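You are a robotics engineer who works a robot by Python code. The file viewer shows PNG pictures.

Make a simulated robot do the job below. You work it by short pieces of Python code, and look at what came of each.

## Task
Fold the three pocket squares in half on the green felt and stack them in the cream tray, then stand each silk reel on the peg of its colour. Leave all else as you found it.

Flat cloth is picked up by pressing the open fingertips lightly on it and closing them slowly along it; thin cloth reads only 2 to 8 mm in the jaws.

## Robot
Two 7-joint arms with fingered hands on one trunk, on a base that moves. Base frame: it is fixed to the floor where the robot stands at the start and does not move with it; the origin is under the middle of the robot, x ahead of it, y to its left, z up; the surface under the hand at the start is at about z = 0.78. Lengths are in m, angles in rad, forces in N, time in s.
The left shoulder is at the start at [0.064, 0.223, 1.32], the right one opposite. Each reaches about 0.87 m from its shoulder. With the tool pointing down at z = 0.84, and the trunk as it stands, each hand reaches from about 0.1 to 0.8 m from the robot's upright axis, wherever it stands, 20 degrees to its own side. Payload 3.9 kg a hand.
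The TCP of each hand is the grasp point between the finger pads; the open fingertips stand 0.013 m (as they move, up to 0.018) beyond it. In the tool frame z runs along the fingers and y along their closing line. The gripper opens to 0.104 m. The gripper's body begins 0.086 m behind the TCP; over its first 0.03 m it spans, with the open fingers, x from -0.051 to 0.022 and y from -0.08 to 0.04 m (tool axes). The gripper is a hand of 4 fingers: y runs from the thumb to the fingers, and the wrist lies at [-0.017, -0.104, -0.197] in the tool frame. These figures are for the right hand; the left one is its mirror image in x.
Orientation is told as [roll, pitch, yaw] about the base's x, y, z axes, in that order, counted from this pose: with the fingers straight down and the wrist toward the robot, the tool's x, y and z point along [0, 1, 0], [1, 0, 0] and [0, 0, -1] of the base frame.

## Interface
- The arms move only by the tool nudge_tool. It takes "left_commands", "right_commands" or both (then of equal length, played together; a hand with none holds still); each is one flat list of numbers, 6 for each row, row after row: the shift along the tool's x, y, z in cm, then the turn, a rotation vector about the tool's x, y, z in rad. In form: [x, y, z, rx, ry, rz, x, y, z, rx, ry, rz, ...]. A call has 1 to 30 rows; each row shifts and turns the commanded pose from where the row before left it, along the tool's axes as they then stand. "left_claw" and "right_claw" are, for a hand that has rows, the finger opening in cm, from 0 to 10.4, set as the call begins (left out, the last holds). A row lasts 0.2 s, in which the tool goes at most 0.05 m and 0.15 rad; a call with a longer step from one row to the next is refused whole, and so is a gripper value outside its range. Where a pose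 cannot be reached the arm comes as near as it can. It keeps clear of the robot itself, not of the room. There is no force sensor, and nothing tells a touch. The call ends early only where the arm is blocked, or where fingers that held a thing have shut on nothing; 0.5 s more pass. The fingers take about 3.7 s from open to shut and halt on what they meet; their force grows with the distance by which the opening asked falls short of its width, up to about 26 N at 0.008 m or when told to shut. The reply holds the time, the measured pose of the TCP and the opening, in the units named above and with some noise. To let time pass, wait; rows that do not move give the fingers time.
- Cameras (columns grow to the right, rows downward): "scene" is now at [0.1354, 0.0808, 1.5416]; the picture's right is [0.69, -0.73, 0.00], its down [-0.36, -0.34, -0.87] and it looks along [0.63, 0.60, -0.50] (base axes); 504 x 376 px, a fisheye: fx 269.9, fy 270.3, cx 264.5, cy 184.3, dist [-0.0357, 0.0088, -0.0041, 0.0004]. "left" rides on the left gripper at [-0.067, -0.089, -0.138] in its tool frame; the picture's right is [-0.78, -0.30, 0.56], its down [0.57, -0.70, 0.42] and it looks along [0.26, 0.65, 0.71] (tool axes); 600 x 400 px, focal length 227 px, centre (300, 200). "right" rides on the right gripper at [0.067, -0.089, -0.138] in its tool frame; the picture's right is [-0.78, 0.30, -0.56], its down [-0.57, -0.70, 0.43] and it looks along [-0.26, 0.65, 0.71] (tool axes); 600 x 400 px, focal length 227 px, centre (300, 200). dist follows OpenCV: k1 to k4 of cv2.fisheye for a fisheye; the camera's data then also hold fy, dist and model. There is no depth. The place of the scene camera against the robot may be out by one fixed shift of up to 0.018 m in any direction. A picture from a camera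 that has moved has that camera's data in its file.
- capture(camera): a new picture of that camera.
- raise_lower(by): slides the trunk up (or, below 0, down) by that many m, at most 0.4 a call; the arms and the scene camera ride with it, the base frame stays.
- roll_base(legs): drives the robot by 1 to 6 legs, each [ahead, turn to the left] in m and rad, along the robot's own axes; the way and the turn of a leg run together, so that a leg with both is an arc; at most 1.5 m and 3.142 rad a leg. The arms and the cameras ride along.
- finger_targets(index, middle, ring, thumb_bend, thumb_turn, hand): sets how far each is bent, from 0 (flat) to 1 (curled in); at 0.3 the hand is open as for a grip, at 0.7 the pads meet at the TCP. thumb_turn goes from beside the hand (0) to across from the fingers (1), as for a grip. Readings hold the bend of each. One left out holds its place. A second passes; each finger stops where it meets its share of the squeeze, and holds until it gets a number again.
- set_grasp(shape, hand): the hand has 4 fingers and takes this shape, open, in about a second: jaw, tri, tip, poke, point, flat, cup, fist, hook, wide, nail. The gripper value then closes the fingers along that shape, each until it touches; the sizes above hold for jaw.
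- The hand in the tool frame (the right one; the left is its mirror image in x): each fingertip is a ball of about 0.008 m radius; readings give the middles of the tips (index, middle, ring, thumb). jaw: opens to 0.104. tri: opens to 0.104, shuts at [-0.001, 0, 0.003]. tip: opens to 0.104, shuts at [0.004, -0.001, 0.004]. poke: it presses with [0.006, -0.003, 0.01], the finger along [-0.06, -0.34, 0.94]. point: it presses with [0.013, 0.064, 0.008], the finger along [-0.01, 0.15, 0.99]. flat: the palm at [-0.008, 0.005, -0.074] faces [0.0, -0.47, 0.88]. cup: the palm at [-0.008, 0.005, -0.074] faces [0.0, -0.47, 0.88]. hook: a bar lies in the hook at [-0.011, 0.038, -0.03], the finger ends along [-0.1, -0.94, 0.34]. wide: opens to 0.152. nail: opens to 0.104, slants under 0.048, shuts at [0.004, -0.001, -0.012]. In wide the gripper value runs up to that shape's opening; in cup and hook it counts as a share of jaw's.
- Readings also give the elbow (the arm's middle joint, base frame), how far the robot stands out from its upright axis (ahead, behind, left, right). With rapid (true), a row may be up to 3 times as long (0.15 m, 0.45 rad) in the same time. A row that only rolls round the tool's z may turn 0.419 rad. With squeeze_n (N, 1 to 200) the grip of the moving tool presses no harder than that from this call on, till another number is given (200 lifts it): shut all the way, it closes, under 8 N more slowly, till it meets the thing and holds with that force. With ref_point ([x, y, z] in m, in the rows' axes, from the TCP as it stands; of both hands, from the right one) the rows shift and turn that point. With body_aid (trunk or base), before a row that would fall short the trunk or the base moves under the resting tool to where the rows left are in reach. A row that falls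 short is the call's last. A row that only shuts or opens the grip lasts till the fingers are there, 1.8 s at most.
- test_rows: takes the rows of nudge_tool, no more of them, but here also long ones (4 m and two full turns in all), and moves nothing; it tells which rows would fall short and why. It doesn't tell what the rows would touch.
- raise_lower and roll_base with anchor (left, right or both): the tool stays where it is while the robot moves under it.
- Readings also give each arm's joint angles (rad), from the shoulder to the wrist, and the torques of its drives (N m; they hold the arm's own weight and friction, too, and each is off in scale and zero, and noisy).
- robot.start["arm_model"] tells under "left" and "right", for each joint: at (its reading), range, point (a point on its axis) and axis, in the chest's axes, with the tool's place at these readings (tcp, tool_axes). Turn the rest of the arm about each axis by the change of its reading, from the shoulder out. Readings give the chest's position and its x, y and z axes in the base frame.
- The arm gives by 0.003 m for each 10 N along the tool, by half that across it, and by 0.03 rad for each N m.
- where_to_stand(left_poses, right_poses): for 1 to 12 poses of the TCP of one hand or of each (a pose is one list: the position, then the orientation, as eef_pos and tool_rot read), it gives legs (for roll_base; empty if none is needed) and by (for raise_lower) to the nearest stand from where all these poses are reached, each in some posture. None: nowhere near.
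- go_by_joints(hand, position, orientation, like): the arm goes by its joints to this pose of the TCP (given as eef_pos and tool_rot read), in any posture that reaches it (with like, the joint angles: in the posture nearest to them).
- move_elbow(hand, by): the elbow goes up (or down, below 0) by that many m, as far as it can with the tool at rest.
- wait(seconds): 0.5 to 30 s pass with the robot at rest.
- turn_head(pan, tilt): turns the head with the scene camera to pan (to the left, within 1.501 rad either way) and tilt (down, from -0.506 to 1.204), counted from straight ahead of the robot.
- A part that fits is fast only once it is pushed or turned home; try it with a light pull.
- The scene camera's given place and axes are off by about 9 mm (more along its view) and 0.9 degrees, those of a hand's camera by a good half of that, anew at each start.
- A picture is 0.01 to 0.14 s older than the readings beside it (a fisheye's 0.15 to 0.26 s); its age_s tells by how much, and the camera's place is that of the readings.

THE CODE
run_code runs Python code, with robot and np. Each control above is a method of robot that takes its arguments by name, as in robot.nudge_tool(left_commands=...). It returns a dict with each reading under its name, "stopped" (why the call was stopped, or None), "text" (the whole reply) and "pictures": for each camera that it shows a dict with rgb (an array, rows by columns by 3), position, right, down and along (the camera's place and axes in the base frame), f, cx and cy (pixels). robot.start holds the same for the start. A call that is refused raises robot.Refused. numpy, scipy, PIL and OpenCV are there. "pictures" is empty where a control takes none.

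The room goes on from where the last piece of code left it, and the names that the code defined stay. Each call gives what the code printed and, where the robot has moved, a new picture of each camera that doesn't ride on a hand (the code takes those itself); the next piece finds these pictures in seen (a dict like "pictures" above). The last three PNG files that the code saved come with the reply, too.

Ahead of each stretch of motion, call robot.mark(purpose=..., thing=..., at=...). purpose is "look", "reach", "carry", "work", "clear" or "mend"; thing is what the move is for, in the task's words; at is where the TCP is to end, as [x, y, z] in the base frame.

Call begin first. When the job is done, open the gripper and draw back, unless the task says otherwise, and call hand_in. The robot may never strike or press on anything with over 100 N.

Request:
begin()

```text
The code runs in /workdir/runs/start0.
time: 0.0
left_eef_pos: [0.3725, 0.4823, 1.2237]
left_tool_rot: [-0.003, -0.002, 0.007]
left_grip_width: 0.1036
left_shape: jaw
left_bend: [0.3, 0.3, 0.3, 0.3, 0.98]
left_fingertips: [[-0.0118, 0.059, 0.0031], [0.0104, 0.0597, 0.0036], [0.0352, 0.0597, -0.0005], [-0.0001, -0.0594, 0.0007]]
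left_joint angles: [-0.318, 0.955, 0.929, 2.337, 1.309, -1.712, 0.188]
left_joint torques: [3.96, 9.96, 5.18, 1.44, -0.83, 0.75, 0.16]
left_elbow: [0.0131, 0.471, 1.1769]
right_eef_pos: [0.5043, 0.0214, 1.2882]
right_tool_rot: [-0.004, -0.003, -0.007]
right_grip_width: 0.1036
right_shape: jaw
right_bend: [0.3, 0.3, 0.3, 0.3, 0.98]
right_fingertips: [[0.0119, 0.0593, 0.0031], [-0.0112, 0.0599, 0.0049], [-0.0346, 0.0593, -0.0002], [-0.0003, -0.0602, 0.0011]]
right_joint angles: [1.766, 0.885, -1.134, 1.773, -1.819, 1.592, -1.878]
right_joint torques: [16.1, 4.23, 8.52, -3.65, 0.06, -0.25, -0.05]
right_elbow: [0.3391, -0.329, 1.442]
trunk travel left (down, up): [-0.772, 0.168]
robot x, y, heading: [-0.0028, 0.0008, 0.004]
stands out: [0.58, 0.24, 0.54, 0.39]
chest position: [0.0002, 0.0002, 1.3186]
chest axes: [[1.0, 0.0, -0.0001], [0.0, 1.0, -0.0001], [0.0001, 0.0001, 1.0]]
head pan, tilt: [0.757, 0.52]
at 0 s; pictures: scene
```

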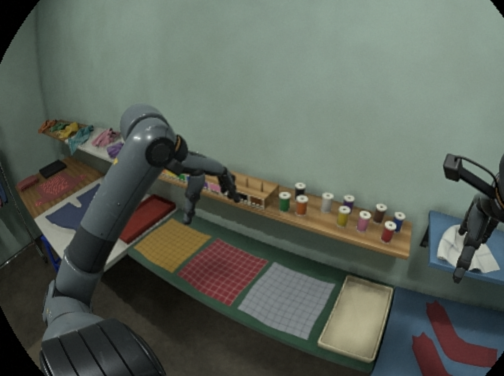

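```python
import os, json
from PIL import Image
print(robot.start.keys())
for k,v in robot.start.items():
    if k not in('pictures','text'): print(k, v)
p=robot.start['pictures']
for c in p: print(c,{k:v for k,v in p[c].items() if k!='rgb'})
def sv(pic,name,s=1):
    im=Image.fromarray(pic['rgb'])
    if s!=1: im=im.resize((int(im.width*s),int(im.height*s)),Image.LANCZOS)
    im.save(name)
r=robot.capture(camera='scene'); print(r.keys())
S0=r['pictures']['scene']; sv(S0,'s0.png',3)
L0=robot.capture(camera='left')['pictures']['left']; sv(L0,'l0.png',2)
R0=robot.capture(camera='right')['pictures']['right']; sv(R0,'r0.png',2)
for P in (S0,L0,R0): print({k:v for k,v in P.items() if k!='rgb'})
```

```text
dict_keys(['stopped', 'text', 'time', 'left_eef_pos', 'left_tool_rot', 'left_grip_width', 'left_shape', 'left_bend', 'left_fingertips', 'left_joint angles', 'left_joint torques', 'left_elbow', 'right_eef_pos', 'right_tool_rot', 'right_grip_width', 'right_shape', 'right_bend', 'right_fingertips', 'right_joint angles', 'right_joint torques', 'right_elbow', 'trunk travel left (down, up)', 'robot x, y, heading', 'stands out', 'chest position', 'chest axes', 'head pan, tilt', 'pictures', 'arm_model'])
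stopped None
time 0.0
left_eef_pos [0.3725, 0.4823, 1.2237]
left_tool_rot [-0.003, -0.002, 0.007]
left_grip_width 0.1036
left_shape jaw
left_bend [0.3, 0.3, 0.3, 0.3, 0.98]
left_fingertips [[-0.0118, 0.059, 0.0031], [0.0104, 0.0597, 0.0036], [0.0352, 0.0597, -0.0005], [-0.0001, -0.0594, 0.0007]]
left_joint angles [-0.318, 0.955, 0.929, 2.337, 1.309, -1.712, 0.188]
left_joint torques [3.96, 9.96, 5.18, 1.44, -0.83, 0.75, 0.16]
left_elbow [0.0131, 0.471, 1.1769]
right_eef_pos [0.5043, 0.0214, 1.2882]
right_tool_rot [-0.004, -0.003, -0.007]
right_grip_width 0.1036
right_shape jaw
right_bend [0.3, 0.3, 0.3, 0.3, 0.98]
right_fingertips [[0.0119, 0.0593, 0.0031], [-0.0112, 0.0599, 0.0049], [-0.0346, 0.0593, -0.0002], [-0.0003, -0.0602, 0.0011]]
right_joint angles [1.766, 0.885, -1.134, 1.773, -1.819, 1.592, -1.878]
right_joint torques [16.1, 4.23, 8.52, -3.65, 0.06, -0.25, -0.05]
right_elbow [0.3391, -0.329, 1.442]
trunk travel left (down, up) [-0.772, 0.168]
robot x, y, heading [-0.0028, 0.0008, 0.004]
stands out [0.58, 0.24, 0.54, 0.39]
chest position [0.0002, 0.0002, 1.3186]
chest axes [[1.0, 0.0, -0.0001], [0.0, 1.0, -0.0001], [0.0001, 0.0001, 1.0]]
head pan, tilt [0.757, 0.52]
arm_model {'left': {'at': [-0.31765, 0.95435, 0.92904, 2.33682, 1.309, -1.71217, 0.18902], 'range': [[-1.15192, 2.96706], [-0.40143, 2.56563], [-2.56563, 2.56563], [0.03491, 2.51327], [-2.86234, 2.86234], [-2.00713, 2.00713], [-3.00197, 3.00197]], 'point': [[0.0698, 0.1534, 0.0001], [0.0634, 0.2226, 0.0011], [0.0419, 0.2923, -0.0458], [0.0132, 0.4708, -0.1416], [0.0982, 0.4794, -0.0676], [0.2672, 0.4985, 0.1015], [0.3004, 0.4986, 0.0577]], 'axis': [[0.0, -0.9553, -0.2957], [0.95, 0.0924, -0.2983], [0.2478, -0.8043, 0.5402], [0.6473, -0.2774, -0.71], [-0.6913, 0.1788, -0.7001], [-0.1427, -0.9836, -0.1103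], [-0.6039, -0.0017, 0.7971]], 'slides': [False, False, False, False, False, False, False], 'tcp': [0.3723, 0.4818, -0.0947], 'tool_axes': [[-0.0071, 1.0, -0.0033], [1.0, 0.0071, 0.0026], [0.0026, -0.0032, -1.0]]}, 'right': {'at': [1.76662, 0.88558, -1.13429, 1.77343, -1.81881, 1.59122, -1.8785], 'range': [[-1.15192, 2.96706], [-0.40143, 2.56563], [-2.56563, 2.56563], [0.03491, 2.51327], [-2.86234, 2.86234], [-2.00713, 2.00713], [-3.00197, 3.00197]], 'point': [[0.0698, -0.1537, 0.0001], [0.09, -0.216, 0.0235], [0.1609, -0.2576, 0.0511], [0.3385, -0.3288, 0.1235], [0.3906, -0.2338, 0.1558], [0.3987, 0.0057, 0.1659], [0.432, 0.0053, 0.1221]], 'axis': [[0.0, -0.9554, 0.2954], [0.1947, -0.2897, -0.9371], [0.8174, -0.4801, 0.3183], [-0.4057, -0.0875, 0.9098], [0.236, 0.9516, 0.1968], [-0.7565, 0.3071, -0.5775], [0.605, -0.0068, -0.7962]], 'slides': [False, False, False, False, False, False, False], 'tcp': [0.5041, 0.0211, -0.0303], 'tool_axes': [[0.0076, 1.0, -0.0028], [1.0, -0.0076, 0.0041], [0.0041, -0.0028, -1.0]]}}
scene {'position': array([0.1354, 0.0808, 1.5416]), 'right': array([ 0.6875, -0.7261,  0.    ]), 'down': array([-0.3609, -0.3417, -0.8678]), 'along': array([ 0.6301,  0.5966, -0.4969]), 'f': 269.9, 'cx': 264.5, 'cy': 184.3, 'fy': 270.3, 'dist': array([-0.0357,  0.0088, -0.0041,  0.0004]), 'model': 'fisheye', 'age_s': 0.257}
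right {'position': array([0.4151, 0.0895, 1.4273]), 'right': array([ 0.2879, -0.7757,  0.5616]), 'down': array([-0.7052, -0.5685, -0.4237]), 'along': array([ 0.6479, -0.2741, -0.7107]), 'f': 227.4, 'cx': 300.0, 'cy': 200.0, 'age_s': 0.105}
left {'position': array([0.285 , 0.4145, 1.3624]), 'right': array([-0.2913, -0.7803, -0.5535]), 'down': array([-0.7041,  0.5665, -0.4282]), 'along': array([ 0.6477,  0.2649, -0.7143]), 'f': 227.4, 'cx': 300.0, 'cy': 200.0, 'age_s': 0.096}
dict_keys(['stopped', 'text', 'taken', 'pictures'])
{'position': array([0.1354, 0.0808, 1.5416]), 'right': array([ 0.6875, -0.7261,  0.    ]), 'down': array([-0.3609, -0.3417, -0.8678]), 'along': array([ 0.6301,  0.5966, -0.4969]), 'f': 269.9, 'cx': 264.5, 'cy': 184.3, 'fy': 270.3, 'dist': array([-0.0357,  0.0088, -0.0041,  0.0004]), 'model': 'fisheye', 'age_s': 0.257}
{'position': array([0.285 , 0.4145, 1.3624]), 'right': array([-0.2913, -0.7803, -0.5535]), 'down': array([-0.7041,  0.5665, -0.4282]), 'along': array([ 0.6477,  0.2649, -0.7143]), 'f': 227.4, 'cx': 300.0, 'cy': 200.0, 'age_s': 0.096}
{'position': array([0.4151, 0.0895, 1.4273]), 'right': array([ 0.2879, -0.7757,  0.5616]), 'down': array([-0.7052, -0.5685, -0.4237]), 'along': array([ 0.6479, -0.2741, -0.7107]), 'f': 227.4, 'cx': 300.0, 'cy': 200.0, 'age_s': 0.105}
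at 0 s; pictures: s0.png, l0.png, r0.png
```

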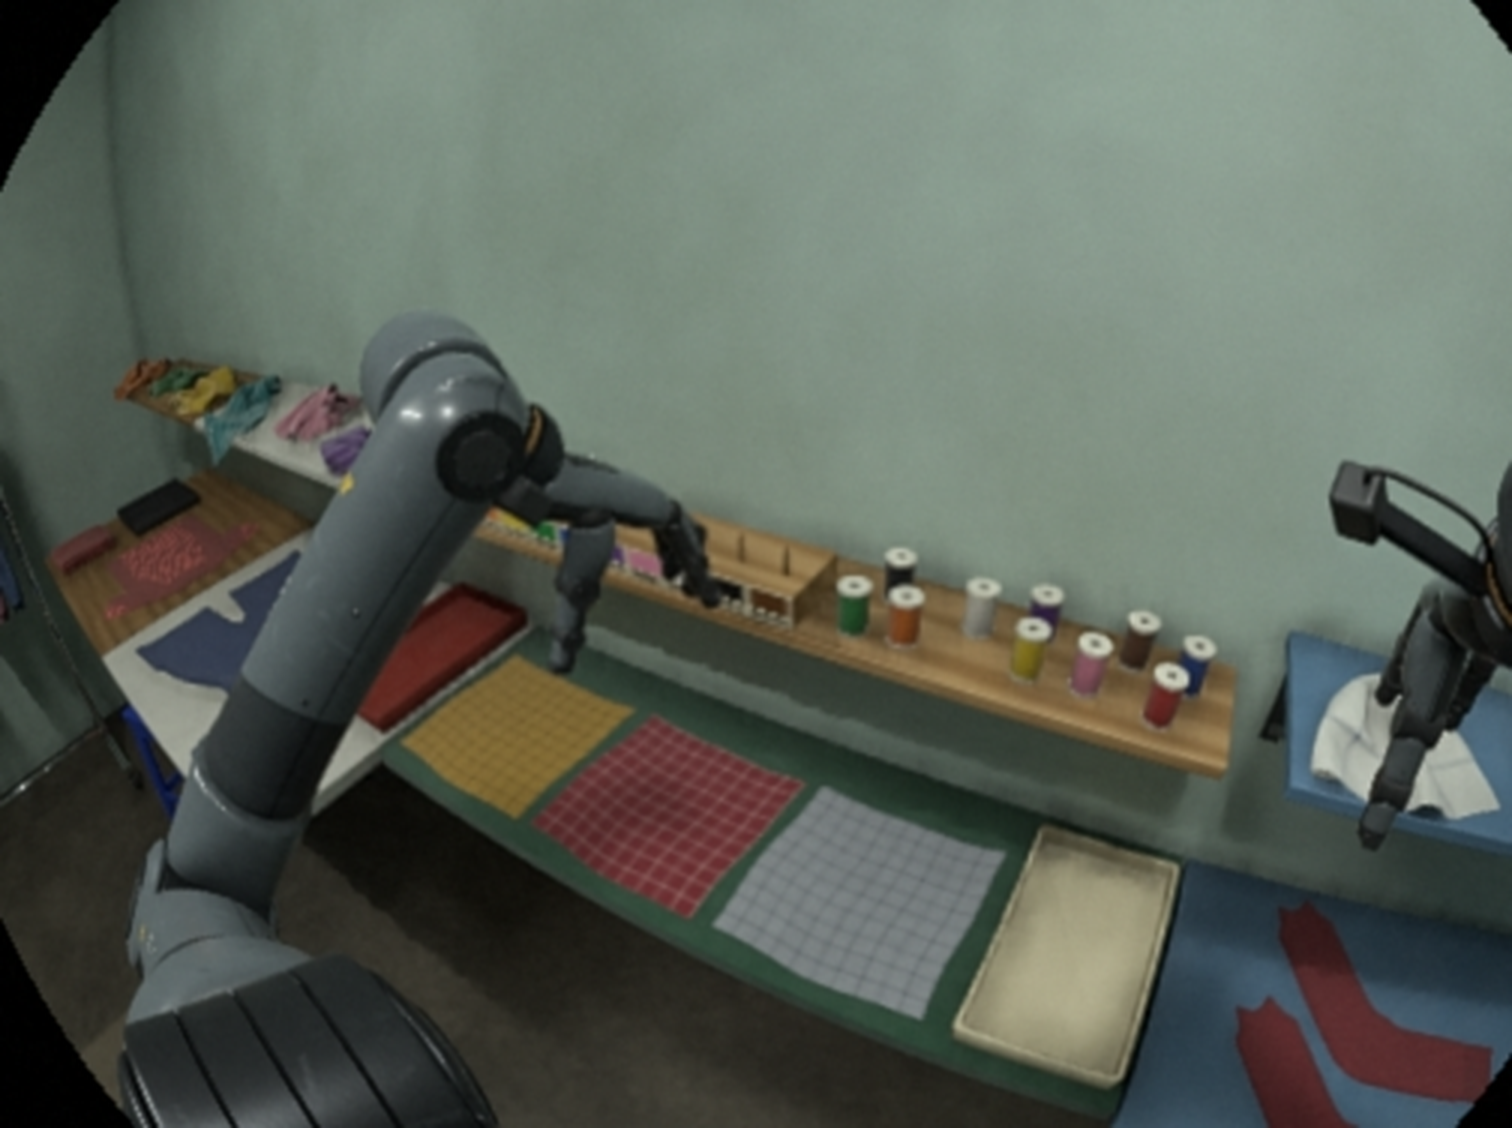

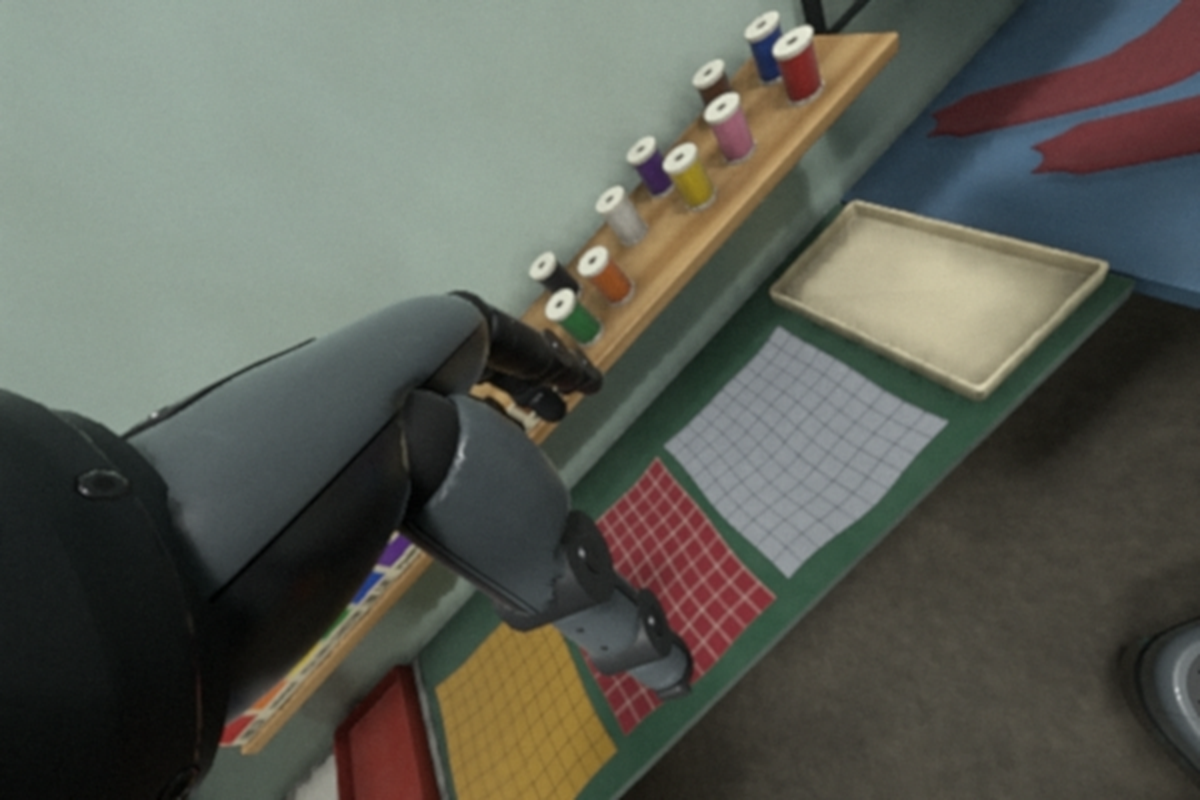

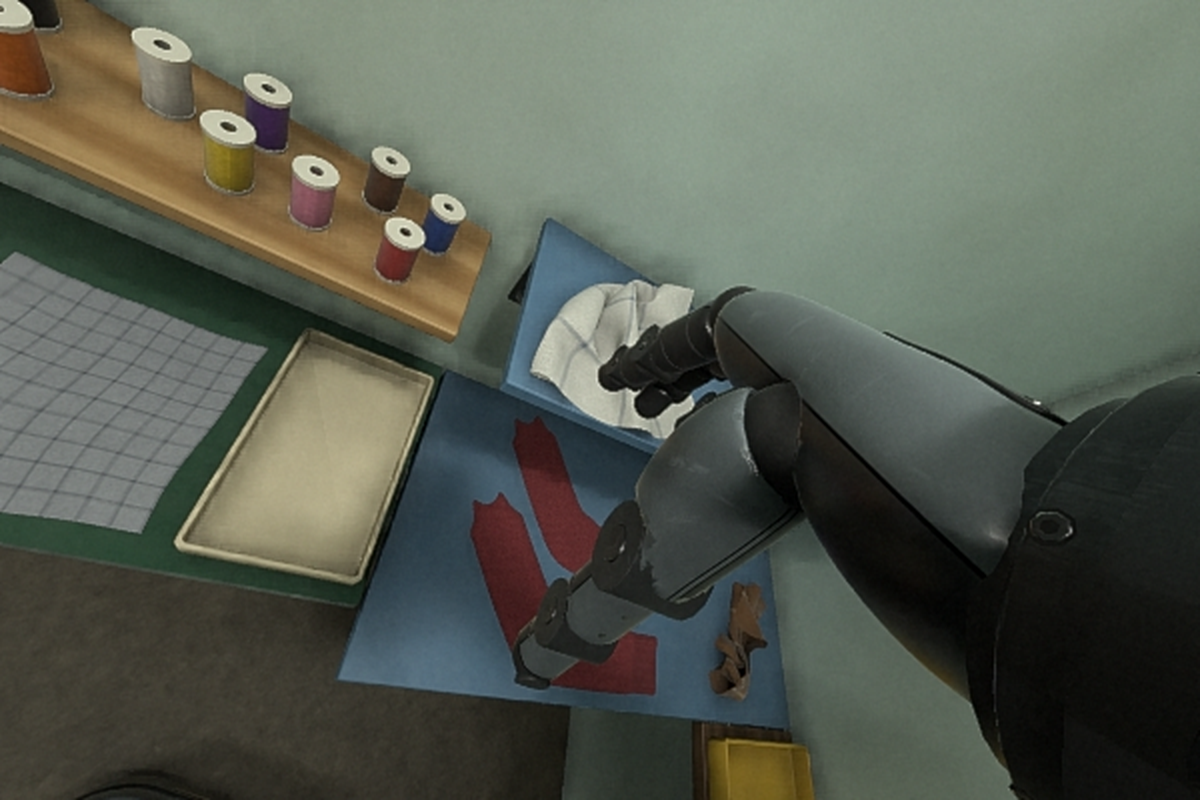

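```python
import cv2
from scipy.spatial.transform import Rotation as Rot
np.set_printoptions(precision=4,suppress=True,linewidth=160)
def camR(P): 
    M=np.array([P['right'],P['down'],P['along']],float).T
    U,_,Vt=np.linalg.svd(M); return U@Vt
def ray(P,u,v):
    x=(u-P['cx'])/P['f']; y=(v-P['cy'])/P.get('fy',P['f'])
    if P.get('model')=='fisheye':
        rd=np.hypot(x,y); th=rd; k=P['dist']
        for _ in range(20):
            th=rd/(1+k[0]*th**2+k[1]*th**4+k[2]*th**6+k[3]*th**8)
        d=np.array([x/rd*np.sin(th),y/rd*np.sin(th),np.cos(th)])
    else: d=np.array([x,y,1.]); d/=np.linalg.norm(d)
    return np.array(P['position'],float),camR(P)@d
def proj(P,X):
    X=np.asarray(X,float); c=(X-P['position'])@camR(P)
    if P.get('model')=='fisheye':
        r=np.hypot(c[...,0],c[...,1]); th=np.arctan2(r,c[...,2]); k=P['dist']
        rd=th*(1+k[0]*th**2+k[1]*th**4+k[2]*th**6+k[3]*th**8)
        x=c[...,0]/r*rd; y=c[...,1]/r*rd
    else:
        z=np.where(c[...,2]>1e-3,c[...,2],1e-6)
        x=c[...,0]/z; y=c[...,1]/z
    return np.stack([P['cx']+P['f']*x,P['cy']+P.get('fy',P['f'])*y],-1)
def onz(P,u,v,z):
    o,d=ray(P,u,v); return o+d*(z-o[2])/d[2]
def tri(obs):
    A=np.zeros((3,3));b=np.zeros(3);rs=[]
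    for P,u,v in obs:
        o,d=ray(P,u,v); M=np.eye(3)-np.outer(d,d); A+=M;b+=M@o; rs.append((o,M))
    X=np.linalg.solve(A,b)
    return X,[round(float(np.linalg.norm(M@(X-o))),4) for o,M in rs]
def ortho(P,z,xr,yr,res=0.001,grid=0.05):
    xs=np.arange(xr[1],xr[0],-res); ys=np.arange(yr[1],yr[0],-res)
    G=np.stack(list(np.meshgrid(xs,ys,indexing='ij'))+[np.full((len(xs),len(ys)),z)],-1)
    uv=proj(P,G).astype(np.float32)
    im=cv2.remap(P['rgb'],uv[...,0],uv[...,1],cv2.INTER_CUBIC)
    im=np.ascontiguousarray(im)
    if grid:
        for x in np.arange(np.ceil(xr[0]/grid)*grid,xr[1],grid):
            r=int(round((xr[1]-x)/res)); cv2.line(im,(0,r),(12,r),(255,255,0),1); cv2.putText(im,'%.2f'%x,(14,r+4),0,0.4,(255,255,0),1)
            for y in np.arange(np.ceil(yr[0]/grid)*grid,yr[1],grid):
                c=int(round((yr[1]-y)/res)); cv2.drawMarker(im,(c,r),(0,255,255),cv2.MARKER_CROSS,5,1)
        for y in np.arange(np.ceil(yr[0]/grid)*grid,yr[1],grid):
            c=int(round((yr[1]-y)/res)); cv2.putText(im,'%.2f'%y,(c-14,12),0,0.4,(255,255,0),1)
    return im
def save(im,name): Image.fromarray(im).save(name)
def crop(P,u0,v0,u1,v1,s,name=None,ticks=10):
    im=np.ascontiguousarray(cv2.resize(P['rgb'][v0:v1,u0:u1],None,fx=s,fy=s,interpolation=cv2.INTER_CUBIC))
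    if ticks:
        for u in range((u0//ticks+1)*ticks,u1,ticks):
            c=int((u-u0+0.5)*s); cv2.line(im,(c,0),(c,6),(255,255,0),1); cv2.putText(im,str(u),(c-12,18),0,0.35,(255,255,0),1)
        for v in range((v0//ticks+1)*ticks,v1,ticks):
            c=int((v-v0+0.5)*s); cv2.line(im,(0,c),(6,c),(255,255,0),1); cv2.putText(im,str(v),(8,c+4),0,0.35,(255,255,0),1)
    if name: save(im,name)
    return im
def s3(u,v): return (S0,(u+.5)/3-.5,(v+.5)/3-.5)
def l2(u,v): return (L0,(u+.5)/2-.5,(v+.5)/2-.5)
def r2(u,v): return (R0,(u+.5)/2-.5,(v+.5)/2-.5)
pts={'grey FR':[s3(1006,853),l2(780,326),r2(268,348)],
'grey NR':[s3(922,1018),l2(948,421),r2(141,533)],
'grey FL':[s3(822,787),l2(664,447),r2(14,252)],
'grey NL':[s3(714,925),l2(788,577)],
'red FR':[s3(805,783),l2(658,457)],
'red NR':[s3(690,914),l2(775,597)],
'red NL':[s3(535,824),l2(627,735)],
'yel NR':[s3(517,817),l2(616,750)],
'yel FL':[s3(517,656),l2(436,686)],
'tray FL':[s3(1041,828),l2(771,291),r2(308,328)],
'tray FR':[s3(1181,866),l2(855,200),r2(434,378)],
'tray NR':[s3(1118,1084),l2(1109,264),r2(359,583)],
'tray NL':[s3(955,1031),l2(982,398),r2(176,546)],
'shelf NR':[s3(1225,767),l2(896,33),r2(457,335)],
'red':[s3(1170,676),l2(794,42),r2(404,234)],
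'blue':[s3(1198,647),l2(763,26),r2(448,208)],
'brown':[s3(1143,623),l2(709,74),r2(391,162)],
'pink':[s3(1094,645),l2(722,107),r2(316,171)],
'yellow':[s3(1032,629),l2(680,158),r2(228,127)],
'purple':[s3(1046,596),l2(642,150),r2(268,89)],
'white':[s3(983,587),l2(611,199),r2(162,45)],
'orange':[s3(905,596),l2(593,260)],
'green':[s3(854,585),l2(560,304)],
'black':[s3(900,556),l2(543,266)],
}
for k,o in pts.items(): print(k,*tri(o))
save(ortho(S0,0.78,(0.2,0.95),(-0.1,1.4),0.001),'o.png')
```

```text
grey FR [0.7435 0.3149 0.7647] [0.0147, 0.0089, 0.0075]
grey NR [0.4912 0.2529 0.7765] [0.0125, 0.0088, 0.0066]
grey FL [0.6817 0.5639 0.7613] [0.0161, 0.0114, 0.0069]
grey NL [0.4285 0.4945 0.7869] [0.0122, 0.0122]
red FR [0.6697 0.5809 0.7704] [0.0128, 0.0128]
red NR [0.4131 0.5152 0.8037] [0.0126, 0.0126]
red NL [0.3501 0.7164 0.8429] [0.013, 0.013]
yel NR [0.3393 0.732  0.8499] [0.0102, 0.0102]
yel FL [0.4558 0.8834 0.9463] [0.0102, 0.0102]
tray FL [0.7902 0.2945 0.7865] [0.0126, 0.0067, 0.0075]
tray FR [0.8391 0.1174 0.7876] [0.015, 0.0071, 0.0096]
tray NR [0.5363 0.043  0.7977] [0.0094, 0.0059, 0.0081]
tray NL [0.4918 0.216  0.7899] [0.014, 0.0102, 0.0055]
shelf NR [0.7225 0.1135 1.055 ] [0.0106, 0.0039, 0.0085]
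red [0.7375 0.1971 1.1094] [0.0116, 0.0042, 0.0081]
blue [0.8056 0.1906 1.1067] [0.0112, 0.0037, 0.0079]
brown [0.8081 0.2544 1.1056] [0.0114, 0.0037, 0.008]
pink [0.7336 0.2769 1.1097] [0.0113, 0.0043, 0.0075]
yellow [0.7149 0.3353 1.1098] [0.0121, 0.0052, 0.0074]
purple [0.7801 0.3543 1.1074] [0.0118, 0.0047, 0.0074]
white [0.7437 0.4096 1.1097] [0.0134, 0.006, 0.0078]
orange [0.6981 0.4641 1.0995] [0.0078, 0.0078]
green [0.6826 0.5181 1.0955] [0.0087, 0.0087]
black [0.7671 0.5213 1.0928] [0.0088, 0.0088]
at 0 s; pictures: o.png
```

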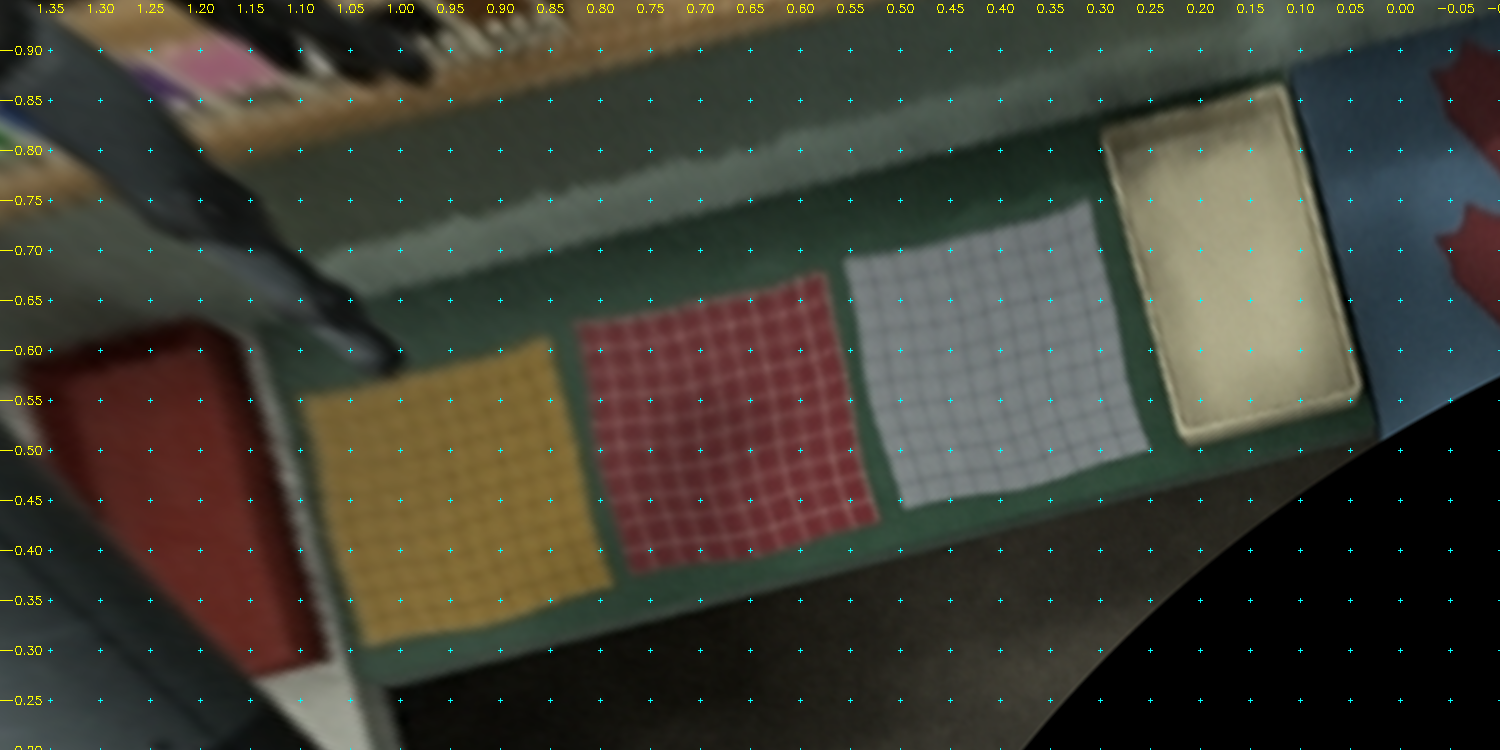

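```python
save(ortho(L0,0.78,(0.2,0.95),(-0.1,1.4),0.001),'o1.png')
save(ortho(R0,0.78,(0.2,0.95),(-0.6,0.9),0.001),'o2.png')
save(np.vstack([ortho(S0,1.055,(0.45,0.95),(0,1.3),0.001),ortho(L0,1.055,(0.45,0.95),(0,1.3),0.001)]),'o3.png')
```

```text
at 0 s; pictures: o1.png, o2.png, o3.png
```

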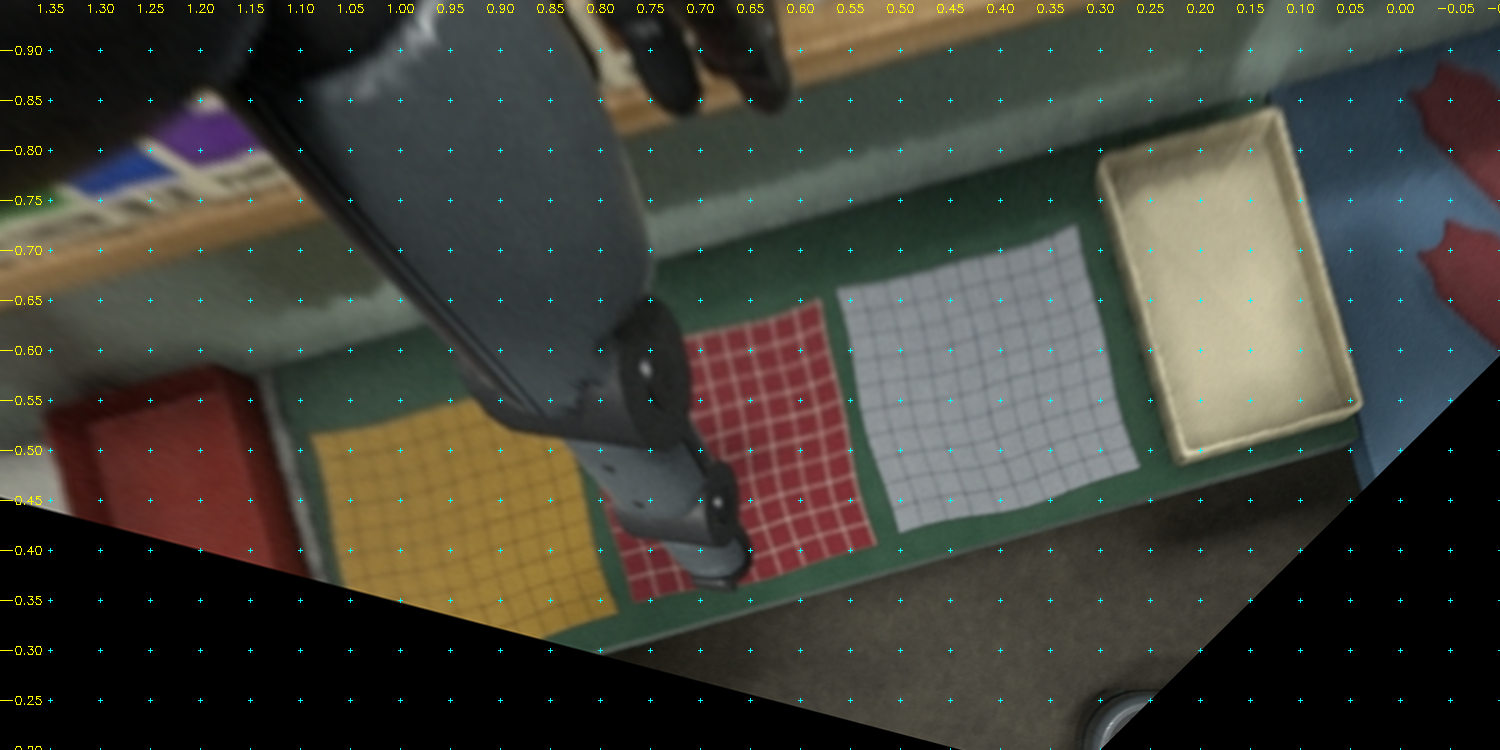

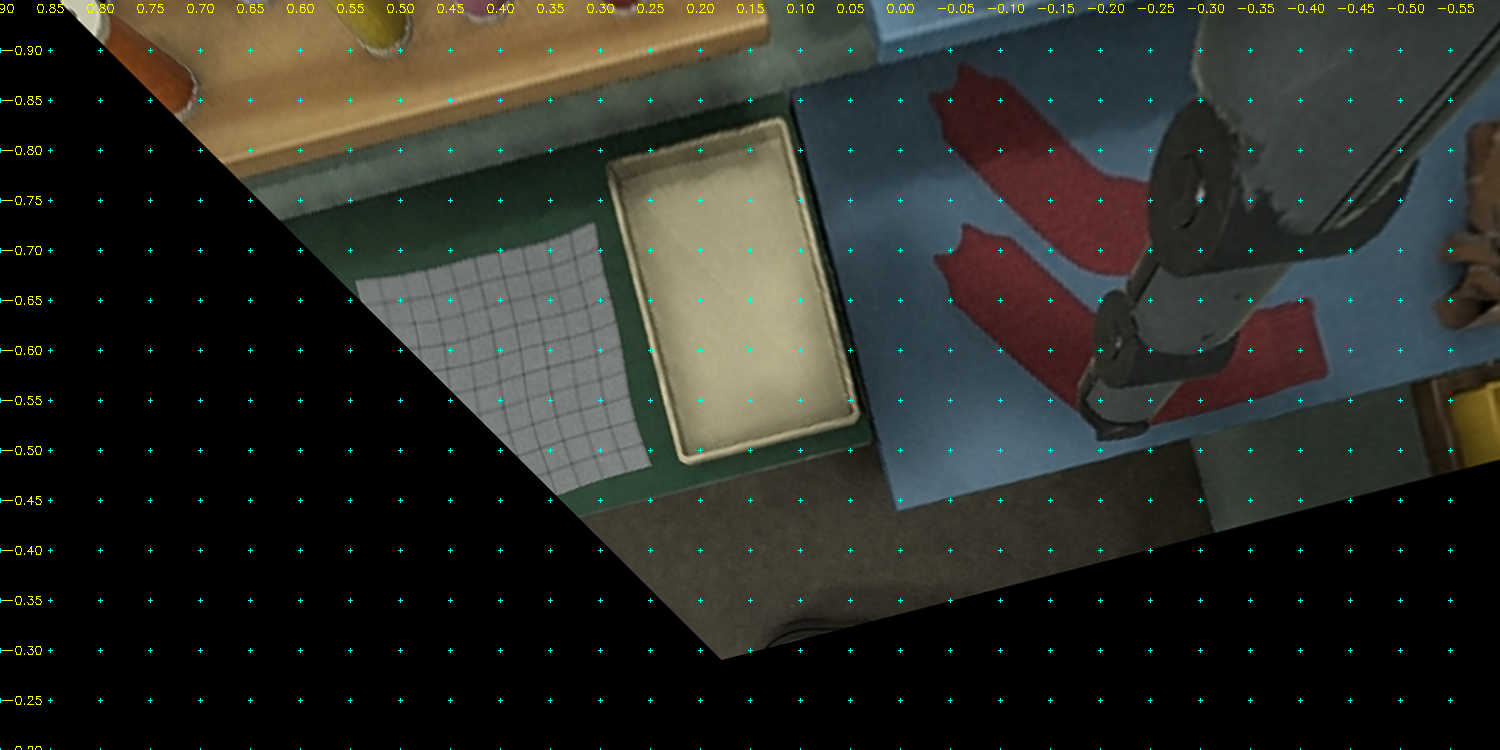

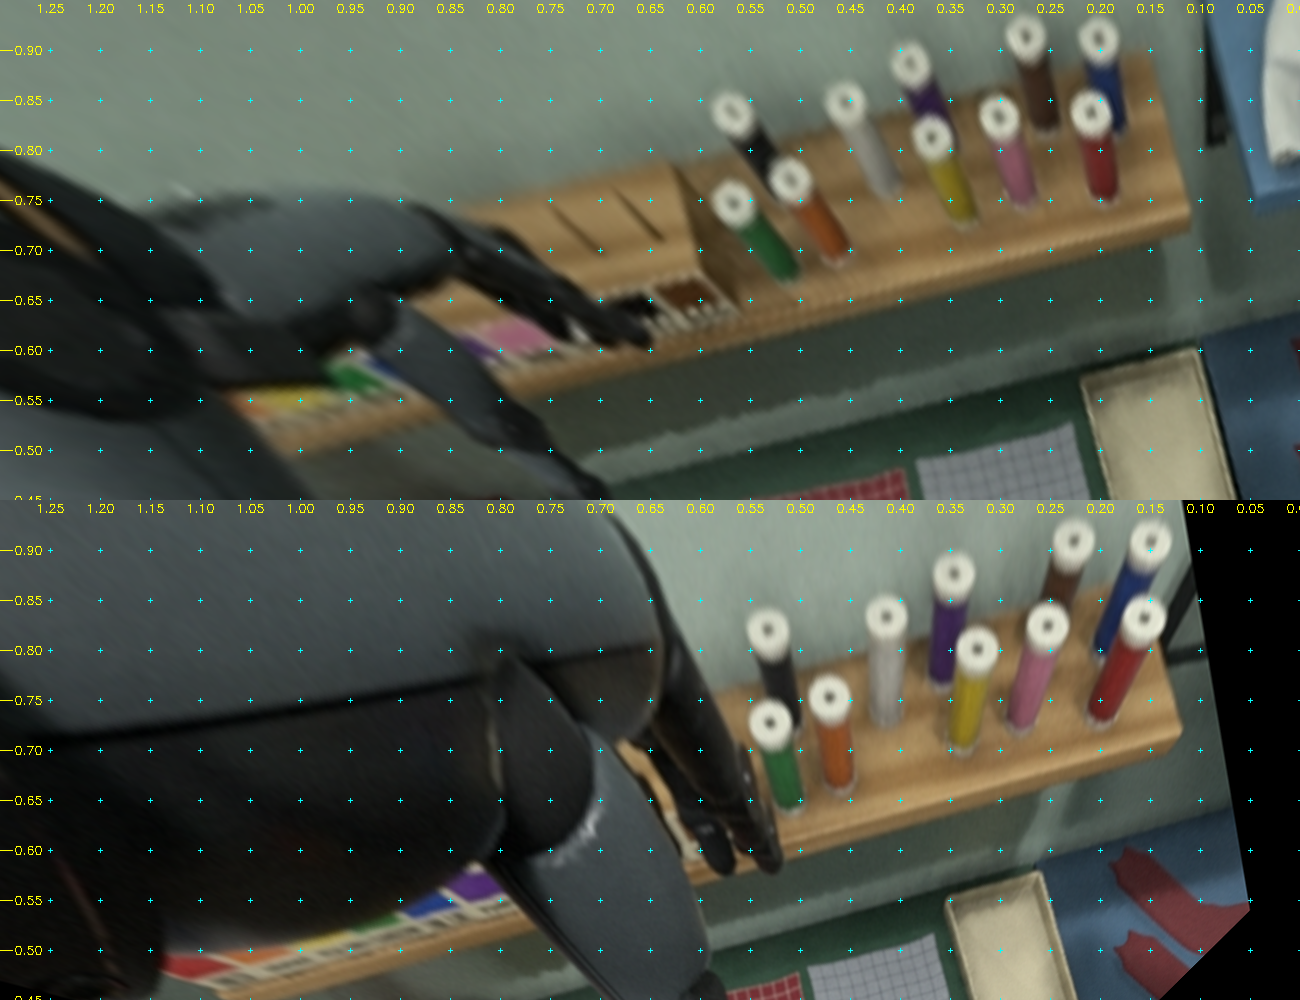

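```python
TH=0.255
Rt=Rot.from_euler('z',TH).as_matrix()
def T2B(p): return np.asarray(p,float)@Rt.T
def B2T(p): return np.asarray(p,float)@Rt
for n,o,z in [('white NL',s3(105,655),.78),('white R',s3(312,812),.78),('white R2',s3(385,752),.78),('white N',s3(178,770),.78),('wood NL',s3(50,555),.78),('rack foot',s3(135,790),0.02),('rack bar',s3(0,797),0.05),('base L',l2(1125,670),0.15),('base L',l2(1125,670),0.25),('base R',r2(160,775),0.15),('base R',r2(160,775),0.25)]:
    X=onz(*o,z); print(n,X,B2T(X))
for k,o in pts.items():
    oo=[q for q in o if q[0] is not S0]
    if len(oo)==2: X,e=tri(oo); print(k,B2T(X),e)
AM=robot.start['arm_model']
R00=np.array([[0,1,0],[1,0,0],[0,0,-1.]]).T
def rpy2R(r): return Rot.from_euler('xyz',r).as_matrix()@R00
def R2rpy(R): return Rot.from_matrix(R@R00.T).as_euler('xyz')
def fk(h,q):
    m=AM[h]; R=np.eye(3); t=np.zeros(3); P=[];A=[]
    for i in range(7):
        ax=np.array(m['axis'][i]); ax=ax/np.linalg.norm(ax); p=np.array(m['point'][i])
        P.append(R@p+t); A.append(R@ax)
        Ri=Rot.from_rotvec(ax*(q[i]-m['at'][i])).as_matrix()
        t=R@(p-Ri@p)+t; R=R@Ri
    return R@np.array(m['tcp'])+t, R@np.array(m['tool_axes']).T, np.array(P), np.array(A)
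def ik(h,p,R,q0,it=100):
    q=np.array(q0,float); lo,hi=np.array(AM[h]['range']).T
    for _ in range(it):
        t,Rc,P,A=fk(h,q); e=np.r_[p-t,0.3*Rot.from_matrix(R@Rc.T).as_rotvec()]
        if np.linalg.norm(e)<2e-4: break
        J=np.vstack([np.cross(A,t-P).T,0.3*A.T])
        w=np.ones(7)
        for _2 in range(3):
            Jw=J*w; dq=w*(Jw.T@np.linalg.solve(Jw@Jw.T+1e-3*np.eye(6),e))
            bad=((q<=lo+0.051)&(dq<0))|((q>=hi-0.051)&(dq>0))
            if not bad.any(): break
            w[bad]=0
        q=np.clip(q+dq*min(1,0.3/max(1e-9,abs(dq).max())),lo+.05,hi-.05)
    return q,np.linalg.norm(e)
print(robot.where_to_stand(left_poses=[list(T2B([0.658,b,0.79]))+[0,0,TH-1.4] for b in (0.13,0.5,0.92)],right_poses=[list(T2B([0.658,b,0.79]))+[0,0,TH+1.4] for b in (-0.06,0.4,0.8)]))
```

```text
white NL [-0.169   1.7328  0.78  ] [0.2736 1.7194 0.78  ]
white R [0.1303 0.9867 0.78  ] [0.375  0.9219 0.78  ]
white R2 [0.275  1.0295 0.78  ] [0.5257 0.9268 0.78  ]
white N [-0.0536  1.2281  0.78  ] [0.2579 1.202  0.78  ]
wood NL [-0.3579  2.527   0.78  ] [0.2911 2.5355 0.78  ]
rack foot [-0.421   2.3834  0.02  ] [0.1938 2.4125 0.02  ]
rack bar [-1.0229  2.6877  0.05  ] [-0.3119  2.8588  0.05  ]
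base L [0.2055 0.1887 0.15  ] [0.2464 0.1307 0.15  ]
base L [0.212  0.2073 0.25  ] [0.2574 0.1471 0.25  ]
base R [0.2465 0.0968 0.15  ] [0.263  0.0314 0.15  ]
base R [0.2597 0.0962 0.25  ] [0.2756 0.0276 0.25  ]
grey FR [0.8009 0.1192 0.7482] [0.0013, 0.0013]
grey NR [0.5372 0.1228 0.7586] [0.0016, 0.0016]
grey FL [0.8074 0.383  0.7381] [0.0001, 0.0001]
tray FL [0.8406 0.0867 0.7737] [0.0021, 0.0021]
tray FR [ 0.8409 -0.0966  0.7771] [0.0033, 0.0033]
tray NR [ 0.5279 -0.0937  0.7886] [0.0048, 0.0048]
tray NL [0.5278 0.0873 0.773 ] [0.0003, 0.0003]
shelf NR [ 0.7254 -0.0701  1.0505] [0.0037, 0.0037]
red [0.7598 0.0081 1.1055] [0.0024, 0.0024]
blue [ 0.8232 -0.0154  1.1035] [0.0021, 0.0021]
brown [0.8414 0.046  1.1028] [0.0021, 0.0021]
pink [0.776  0.0865 1.1064] [0.0019, 0.0019]
yellow [0.7728 0.1477 1.1057] [0.0015, 0.0015]
purple [0.84   0.1494 1.1039] [0.0014, 0.0014]
white [0.8191 0.2124 1.1051] [0.0012, 0.0012]
{'stopped': None, 'text': 'legs: [[0.0, 1.166], [0.5712, 0.0], [0.0, -0.904]]\nby: -0.3', 'legs': [[0.0, 1.166], [0.5712, 0.0], [0.0, -0.904]], 'by': -0.3, 'pictures': {}}
at 0 s; pictures: scene
```

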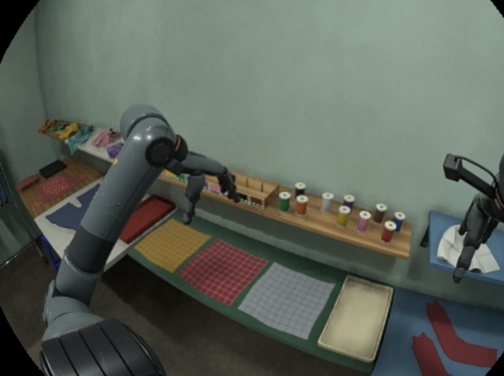

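```python
from scipy.optimize import fsolve, least_squares
def simlegs(legs,x=0,y=0,h=0):
    for d,t in legs:
        if abs(t)<1e-6: x+=d*np.cos(h); y+=d*np.sin(h)
        else: x+=d/t*(np.sin(h+t)-np.sin(h)); y-=d/t*(np.cos(h+t)-np.cos(h)); h+=t
    return np.array([x,y,h])
goal=T2B([0.21,0.45,0])
f=lambda v: simlegs([[0.06,v[0]],[v[1],0],[0.06,TH-v[0]]])[:2]-goal[:2]
v=fsolve(f,[1.5,0.4]); legs=[[0.06,float(v[0])],[float(v[1]),0.],[0.06,float(TH-v[0])]]; print(legs,goal)
ST=dict(robot.start)
def upd(r):
    for k,v in r.items():
        if k not in('pictures','text'): ST[k]=v
    if r.get('stopped'): print('STOPPED',r['stopped'])
    return r
robot.mark(purpose='reach',thing='pocket squares on the green felt',at=[float(x) for x in T2B([0.21+0.372,0.45+0.482,1.224])])
r=upd(robot.roll_base(legs=legs)); print(r['text'])
r=upd(robot.turn_head(pan=0.0,tilt=0.75))
```

```text
[[0.06, 1.532735650115718], [0.4074061527237212, 0.0], [0.06, -1.277735650115718]] [0.0897 0.4884 0.    ]
time: 10.0
left_eef_pos: [0.3116, 1.0591, 1.2238]
left_tool_rot: [-0.004, -0.002, 0.269]
left_grip_width: 0.1036
left_shape: jaw
left_bend: [0.3, 0.3, 0.3, 0.3, 0.98]
left_fingertips: [[-0.0118, 0.059, 0.0031], [0.0104, 0.0597, 0.0036], [0.0352, 0.0597, -0.0005], [-0.0001, -0.0594, 0.0007]]
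left_joint angles: [-0.318, 0.953, 0.929, 2.339, 1.309, -1.712, 0.19]
left_joint torques: [3.89, 9.53, 4.93, 2.08, -0.87, 0.72, 0.14]
left_elbow: [-0.0331, 0.9561, 1.1772]
right_eef_pos: [0.5582, 0.6486, 1.2884]
right_tool_rot: [-0.004, -0.003, 0.253]
right_grip_width: 0.1036
right_shape: jaw
right_bend: [0.3, 0.3, 0.3, 0.3, 0.98]
right_fingertips: [[0.0119, 0.0593, 0.0031], [-0.0112, 0.0599, 0.0049], [-0.0356, 0.0598, 0.0008], [-0.0003, -0.0602, 0.0011]]
right_joint angles: [1.766, 0.885, -1.134, 1.772, -1.819, 1.592, -1.88]
right_joint torques: [15.93, 4.13, 8.71, -3.25, 0.07, -0.25, -0.09]
right_elbow: [0.4892, 0.268, 1.4419]
trunk travel left (down, up): [-0.772, 0.168]
robot x, y, heading: [0.0769, 0.5002, 0.26]
stands out: [0.58, 0.24, 0.54, 0.39]
chest position: [0.0764, 0.4975, 1.3189]
chest axes: [[0.9659, 0.2587, -0.0001], [-0.2587, 0.9659, 0.0001], [0.0002, -0.0001, 1.0]]
head pan, tilt: [0.757, 0.52]
at 11 s; pictures: scene
```

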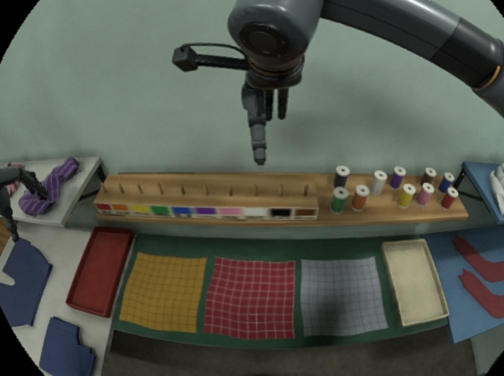

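```python
def cap(c):
    P=robot.capture(camera=c)['pictures'][c]; return P
S1=cap('scene');L1=cap('left');R1=cap('right')
sv(S1,'s1.png',3);sv(L1,'l1.png',2);sv(R1,'r1.png',2)
for P in (S1,L1,R1): print({k:v for k,v in P.items() if k!='rgb'})
print(B2T(ST['chest position']))
```

```text
{'position': array([0.2266, 0.5383, 1.516 ]), 'right': array([ 0.26  , -0.9656,  0.0002]), 'down': array([-0.6574, -0.1771, -0.7324]), 'along': array([ 0.7073,  0.1903, -0.6808]), 'f': 269.9, 'cx': 264.5, 'cy': 184.3, 'fy': 270.3, 'dist': array([-0.0357,  0.0088, -0.0041,  0.0004]), 'model': 'fisheye', 'age_s': 0.261}
{'position': array([0.2444, 0.9711, 1.3621]), 'right': array([-0.08  , -0.8291, -0.5533]), 'down': array([-0.8269,  0.3652, -0.4276]), 'along': array([ 0.5567,  0.4234, -0.7148]), 'f': 227.4, 'cx': 300.0, 'cy': 200.0, 'age_s': 0.1}
{'position': array([0.454 , 0.692 , 1.4274]), 'right': array([ 0.479 , -0.6749,  0.5613]), 'down': array([-0.5345, -0.7315, -0.4235]), 'along': array([ 0.6964, -0.0972, -0.7111]), 'f': 227.4, 'cx': 300.0, 'cy': 200.0, 'age_s': 0.075}
[0.1994 0.4625 1.3189]
at 11 s; pictures: s1.png, l1.png, r1.png
```

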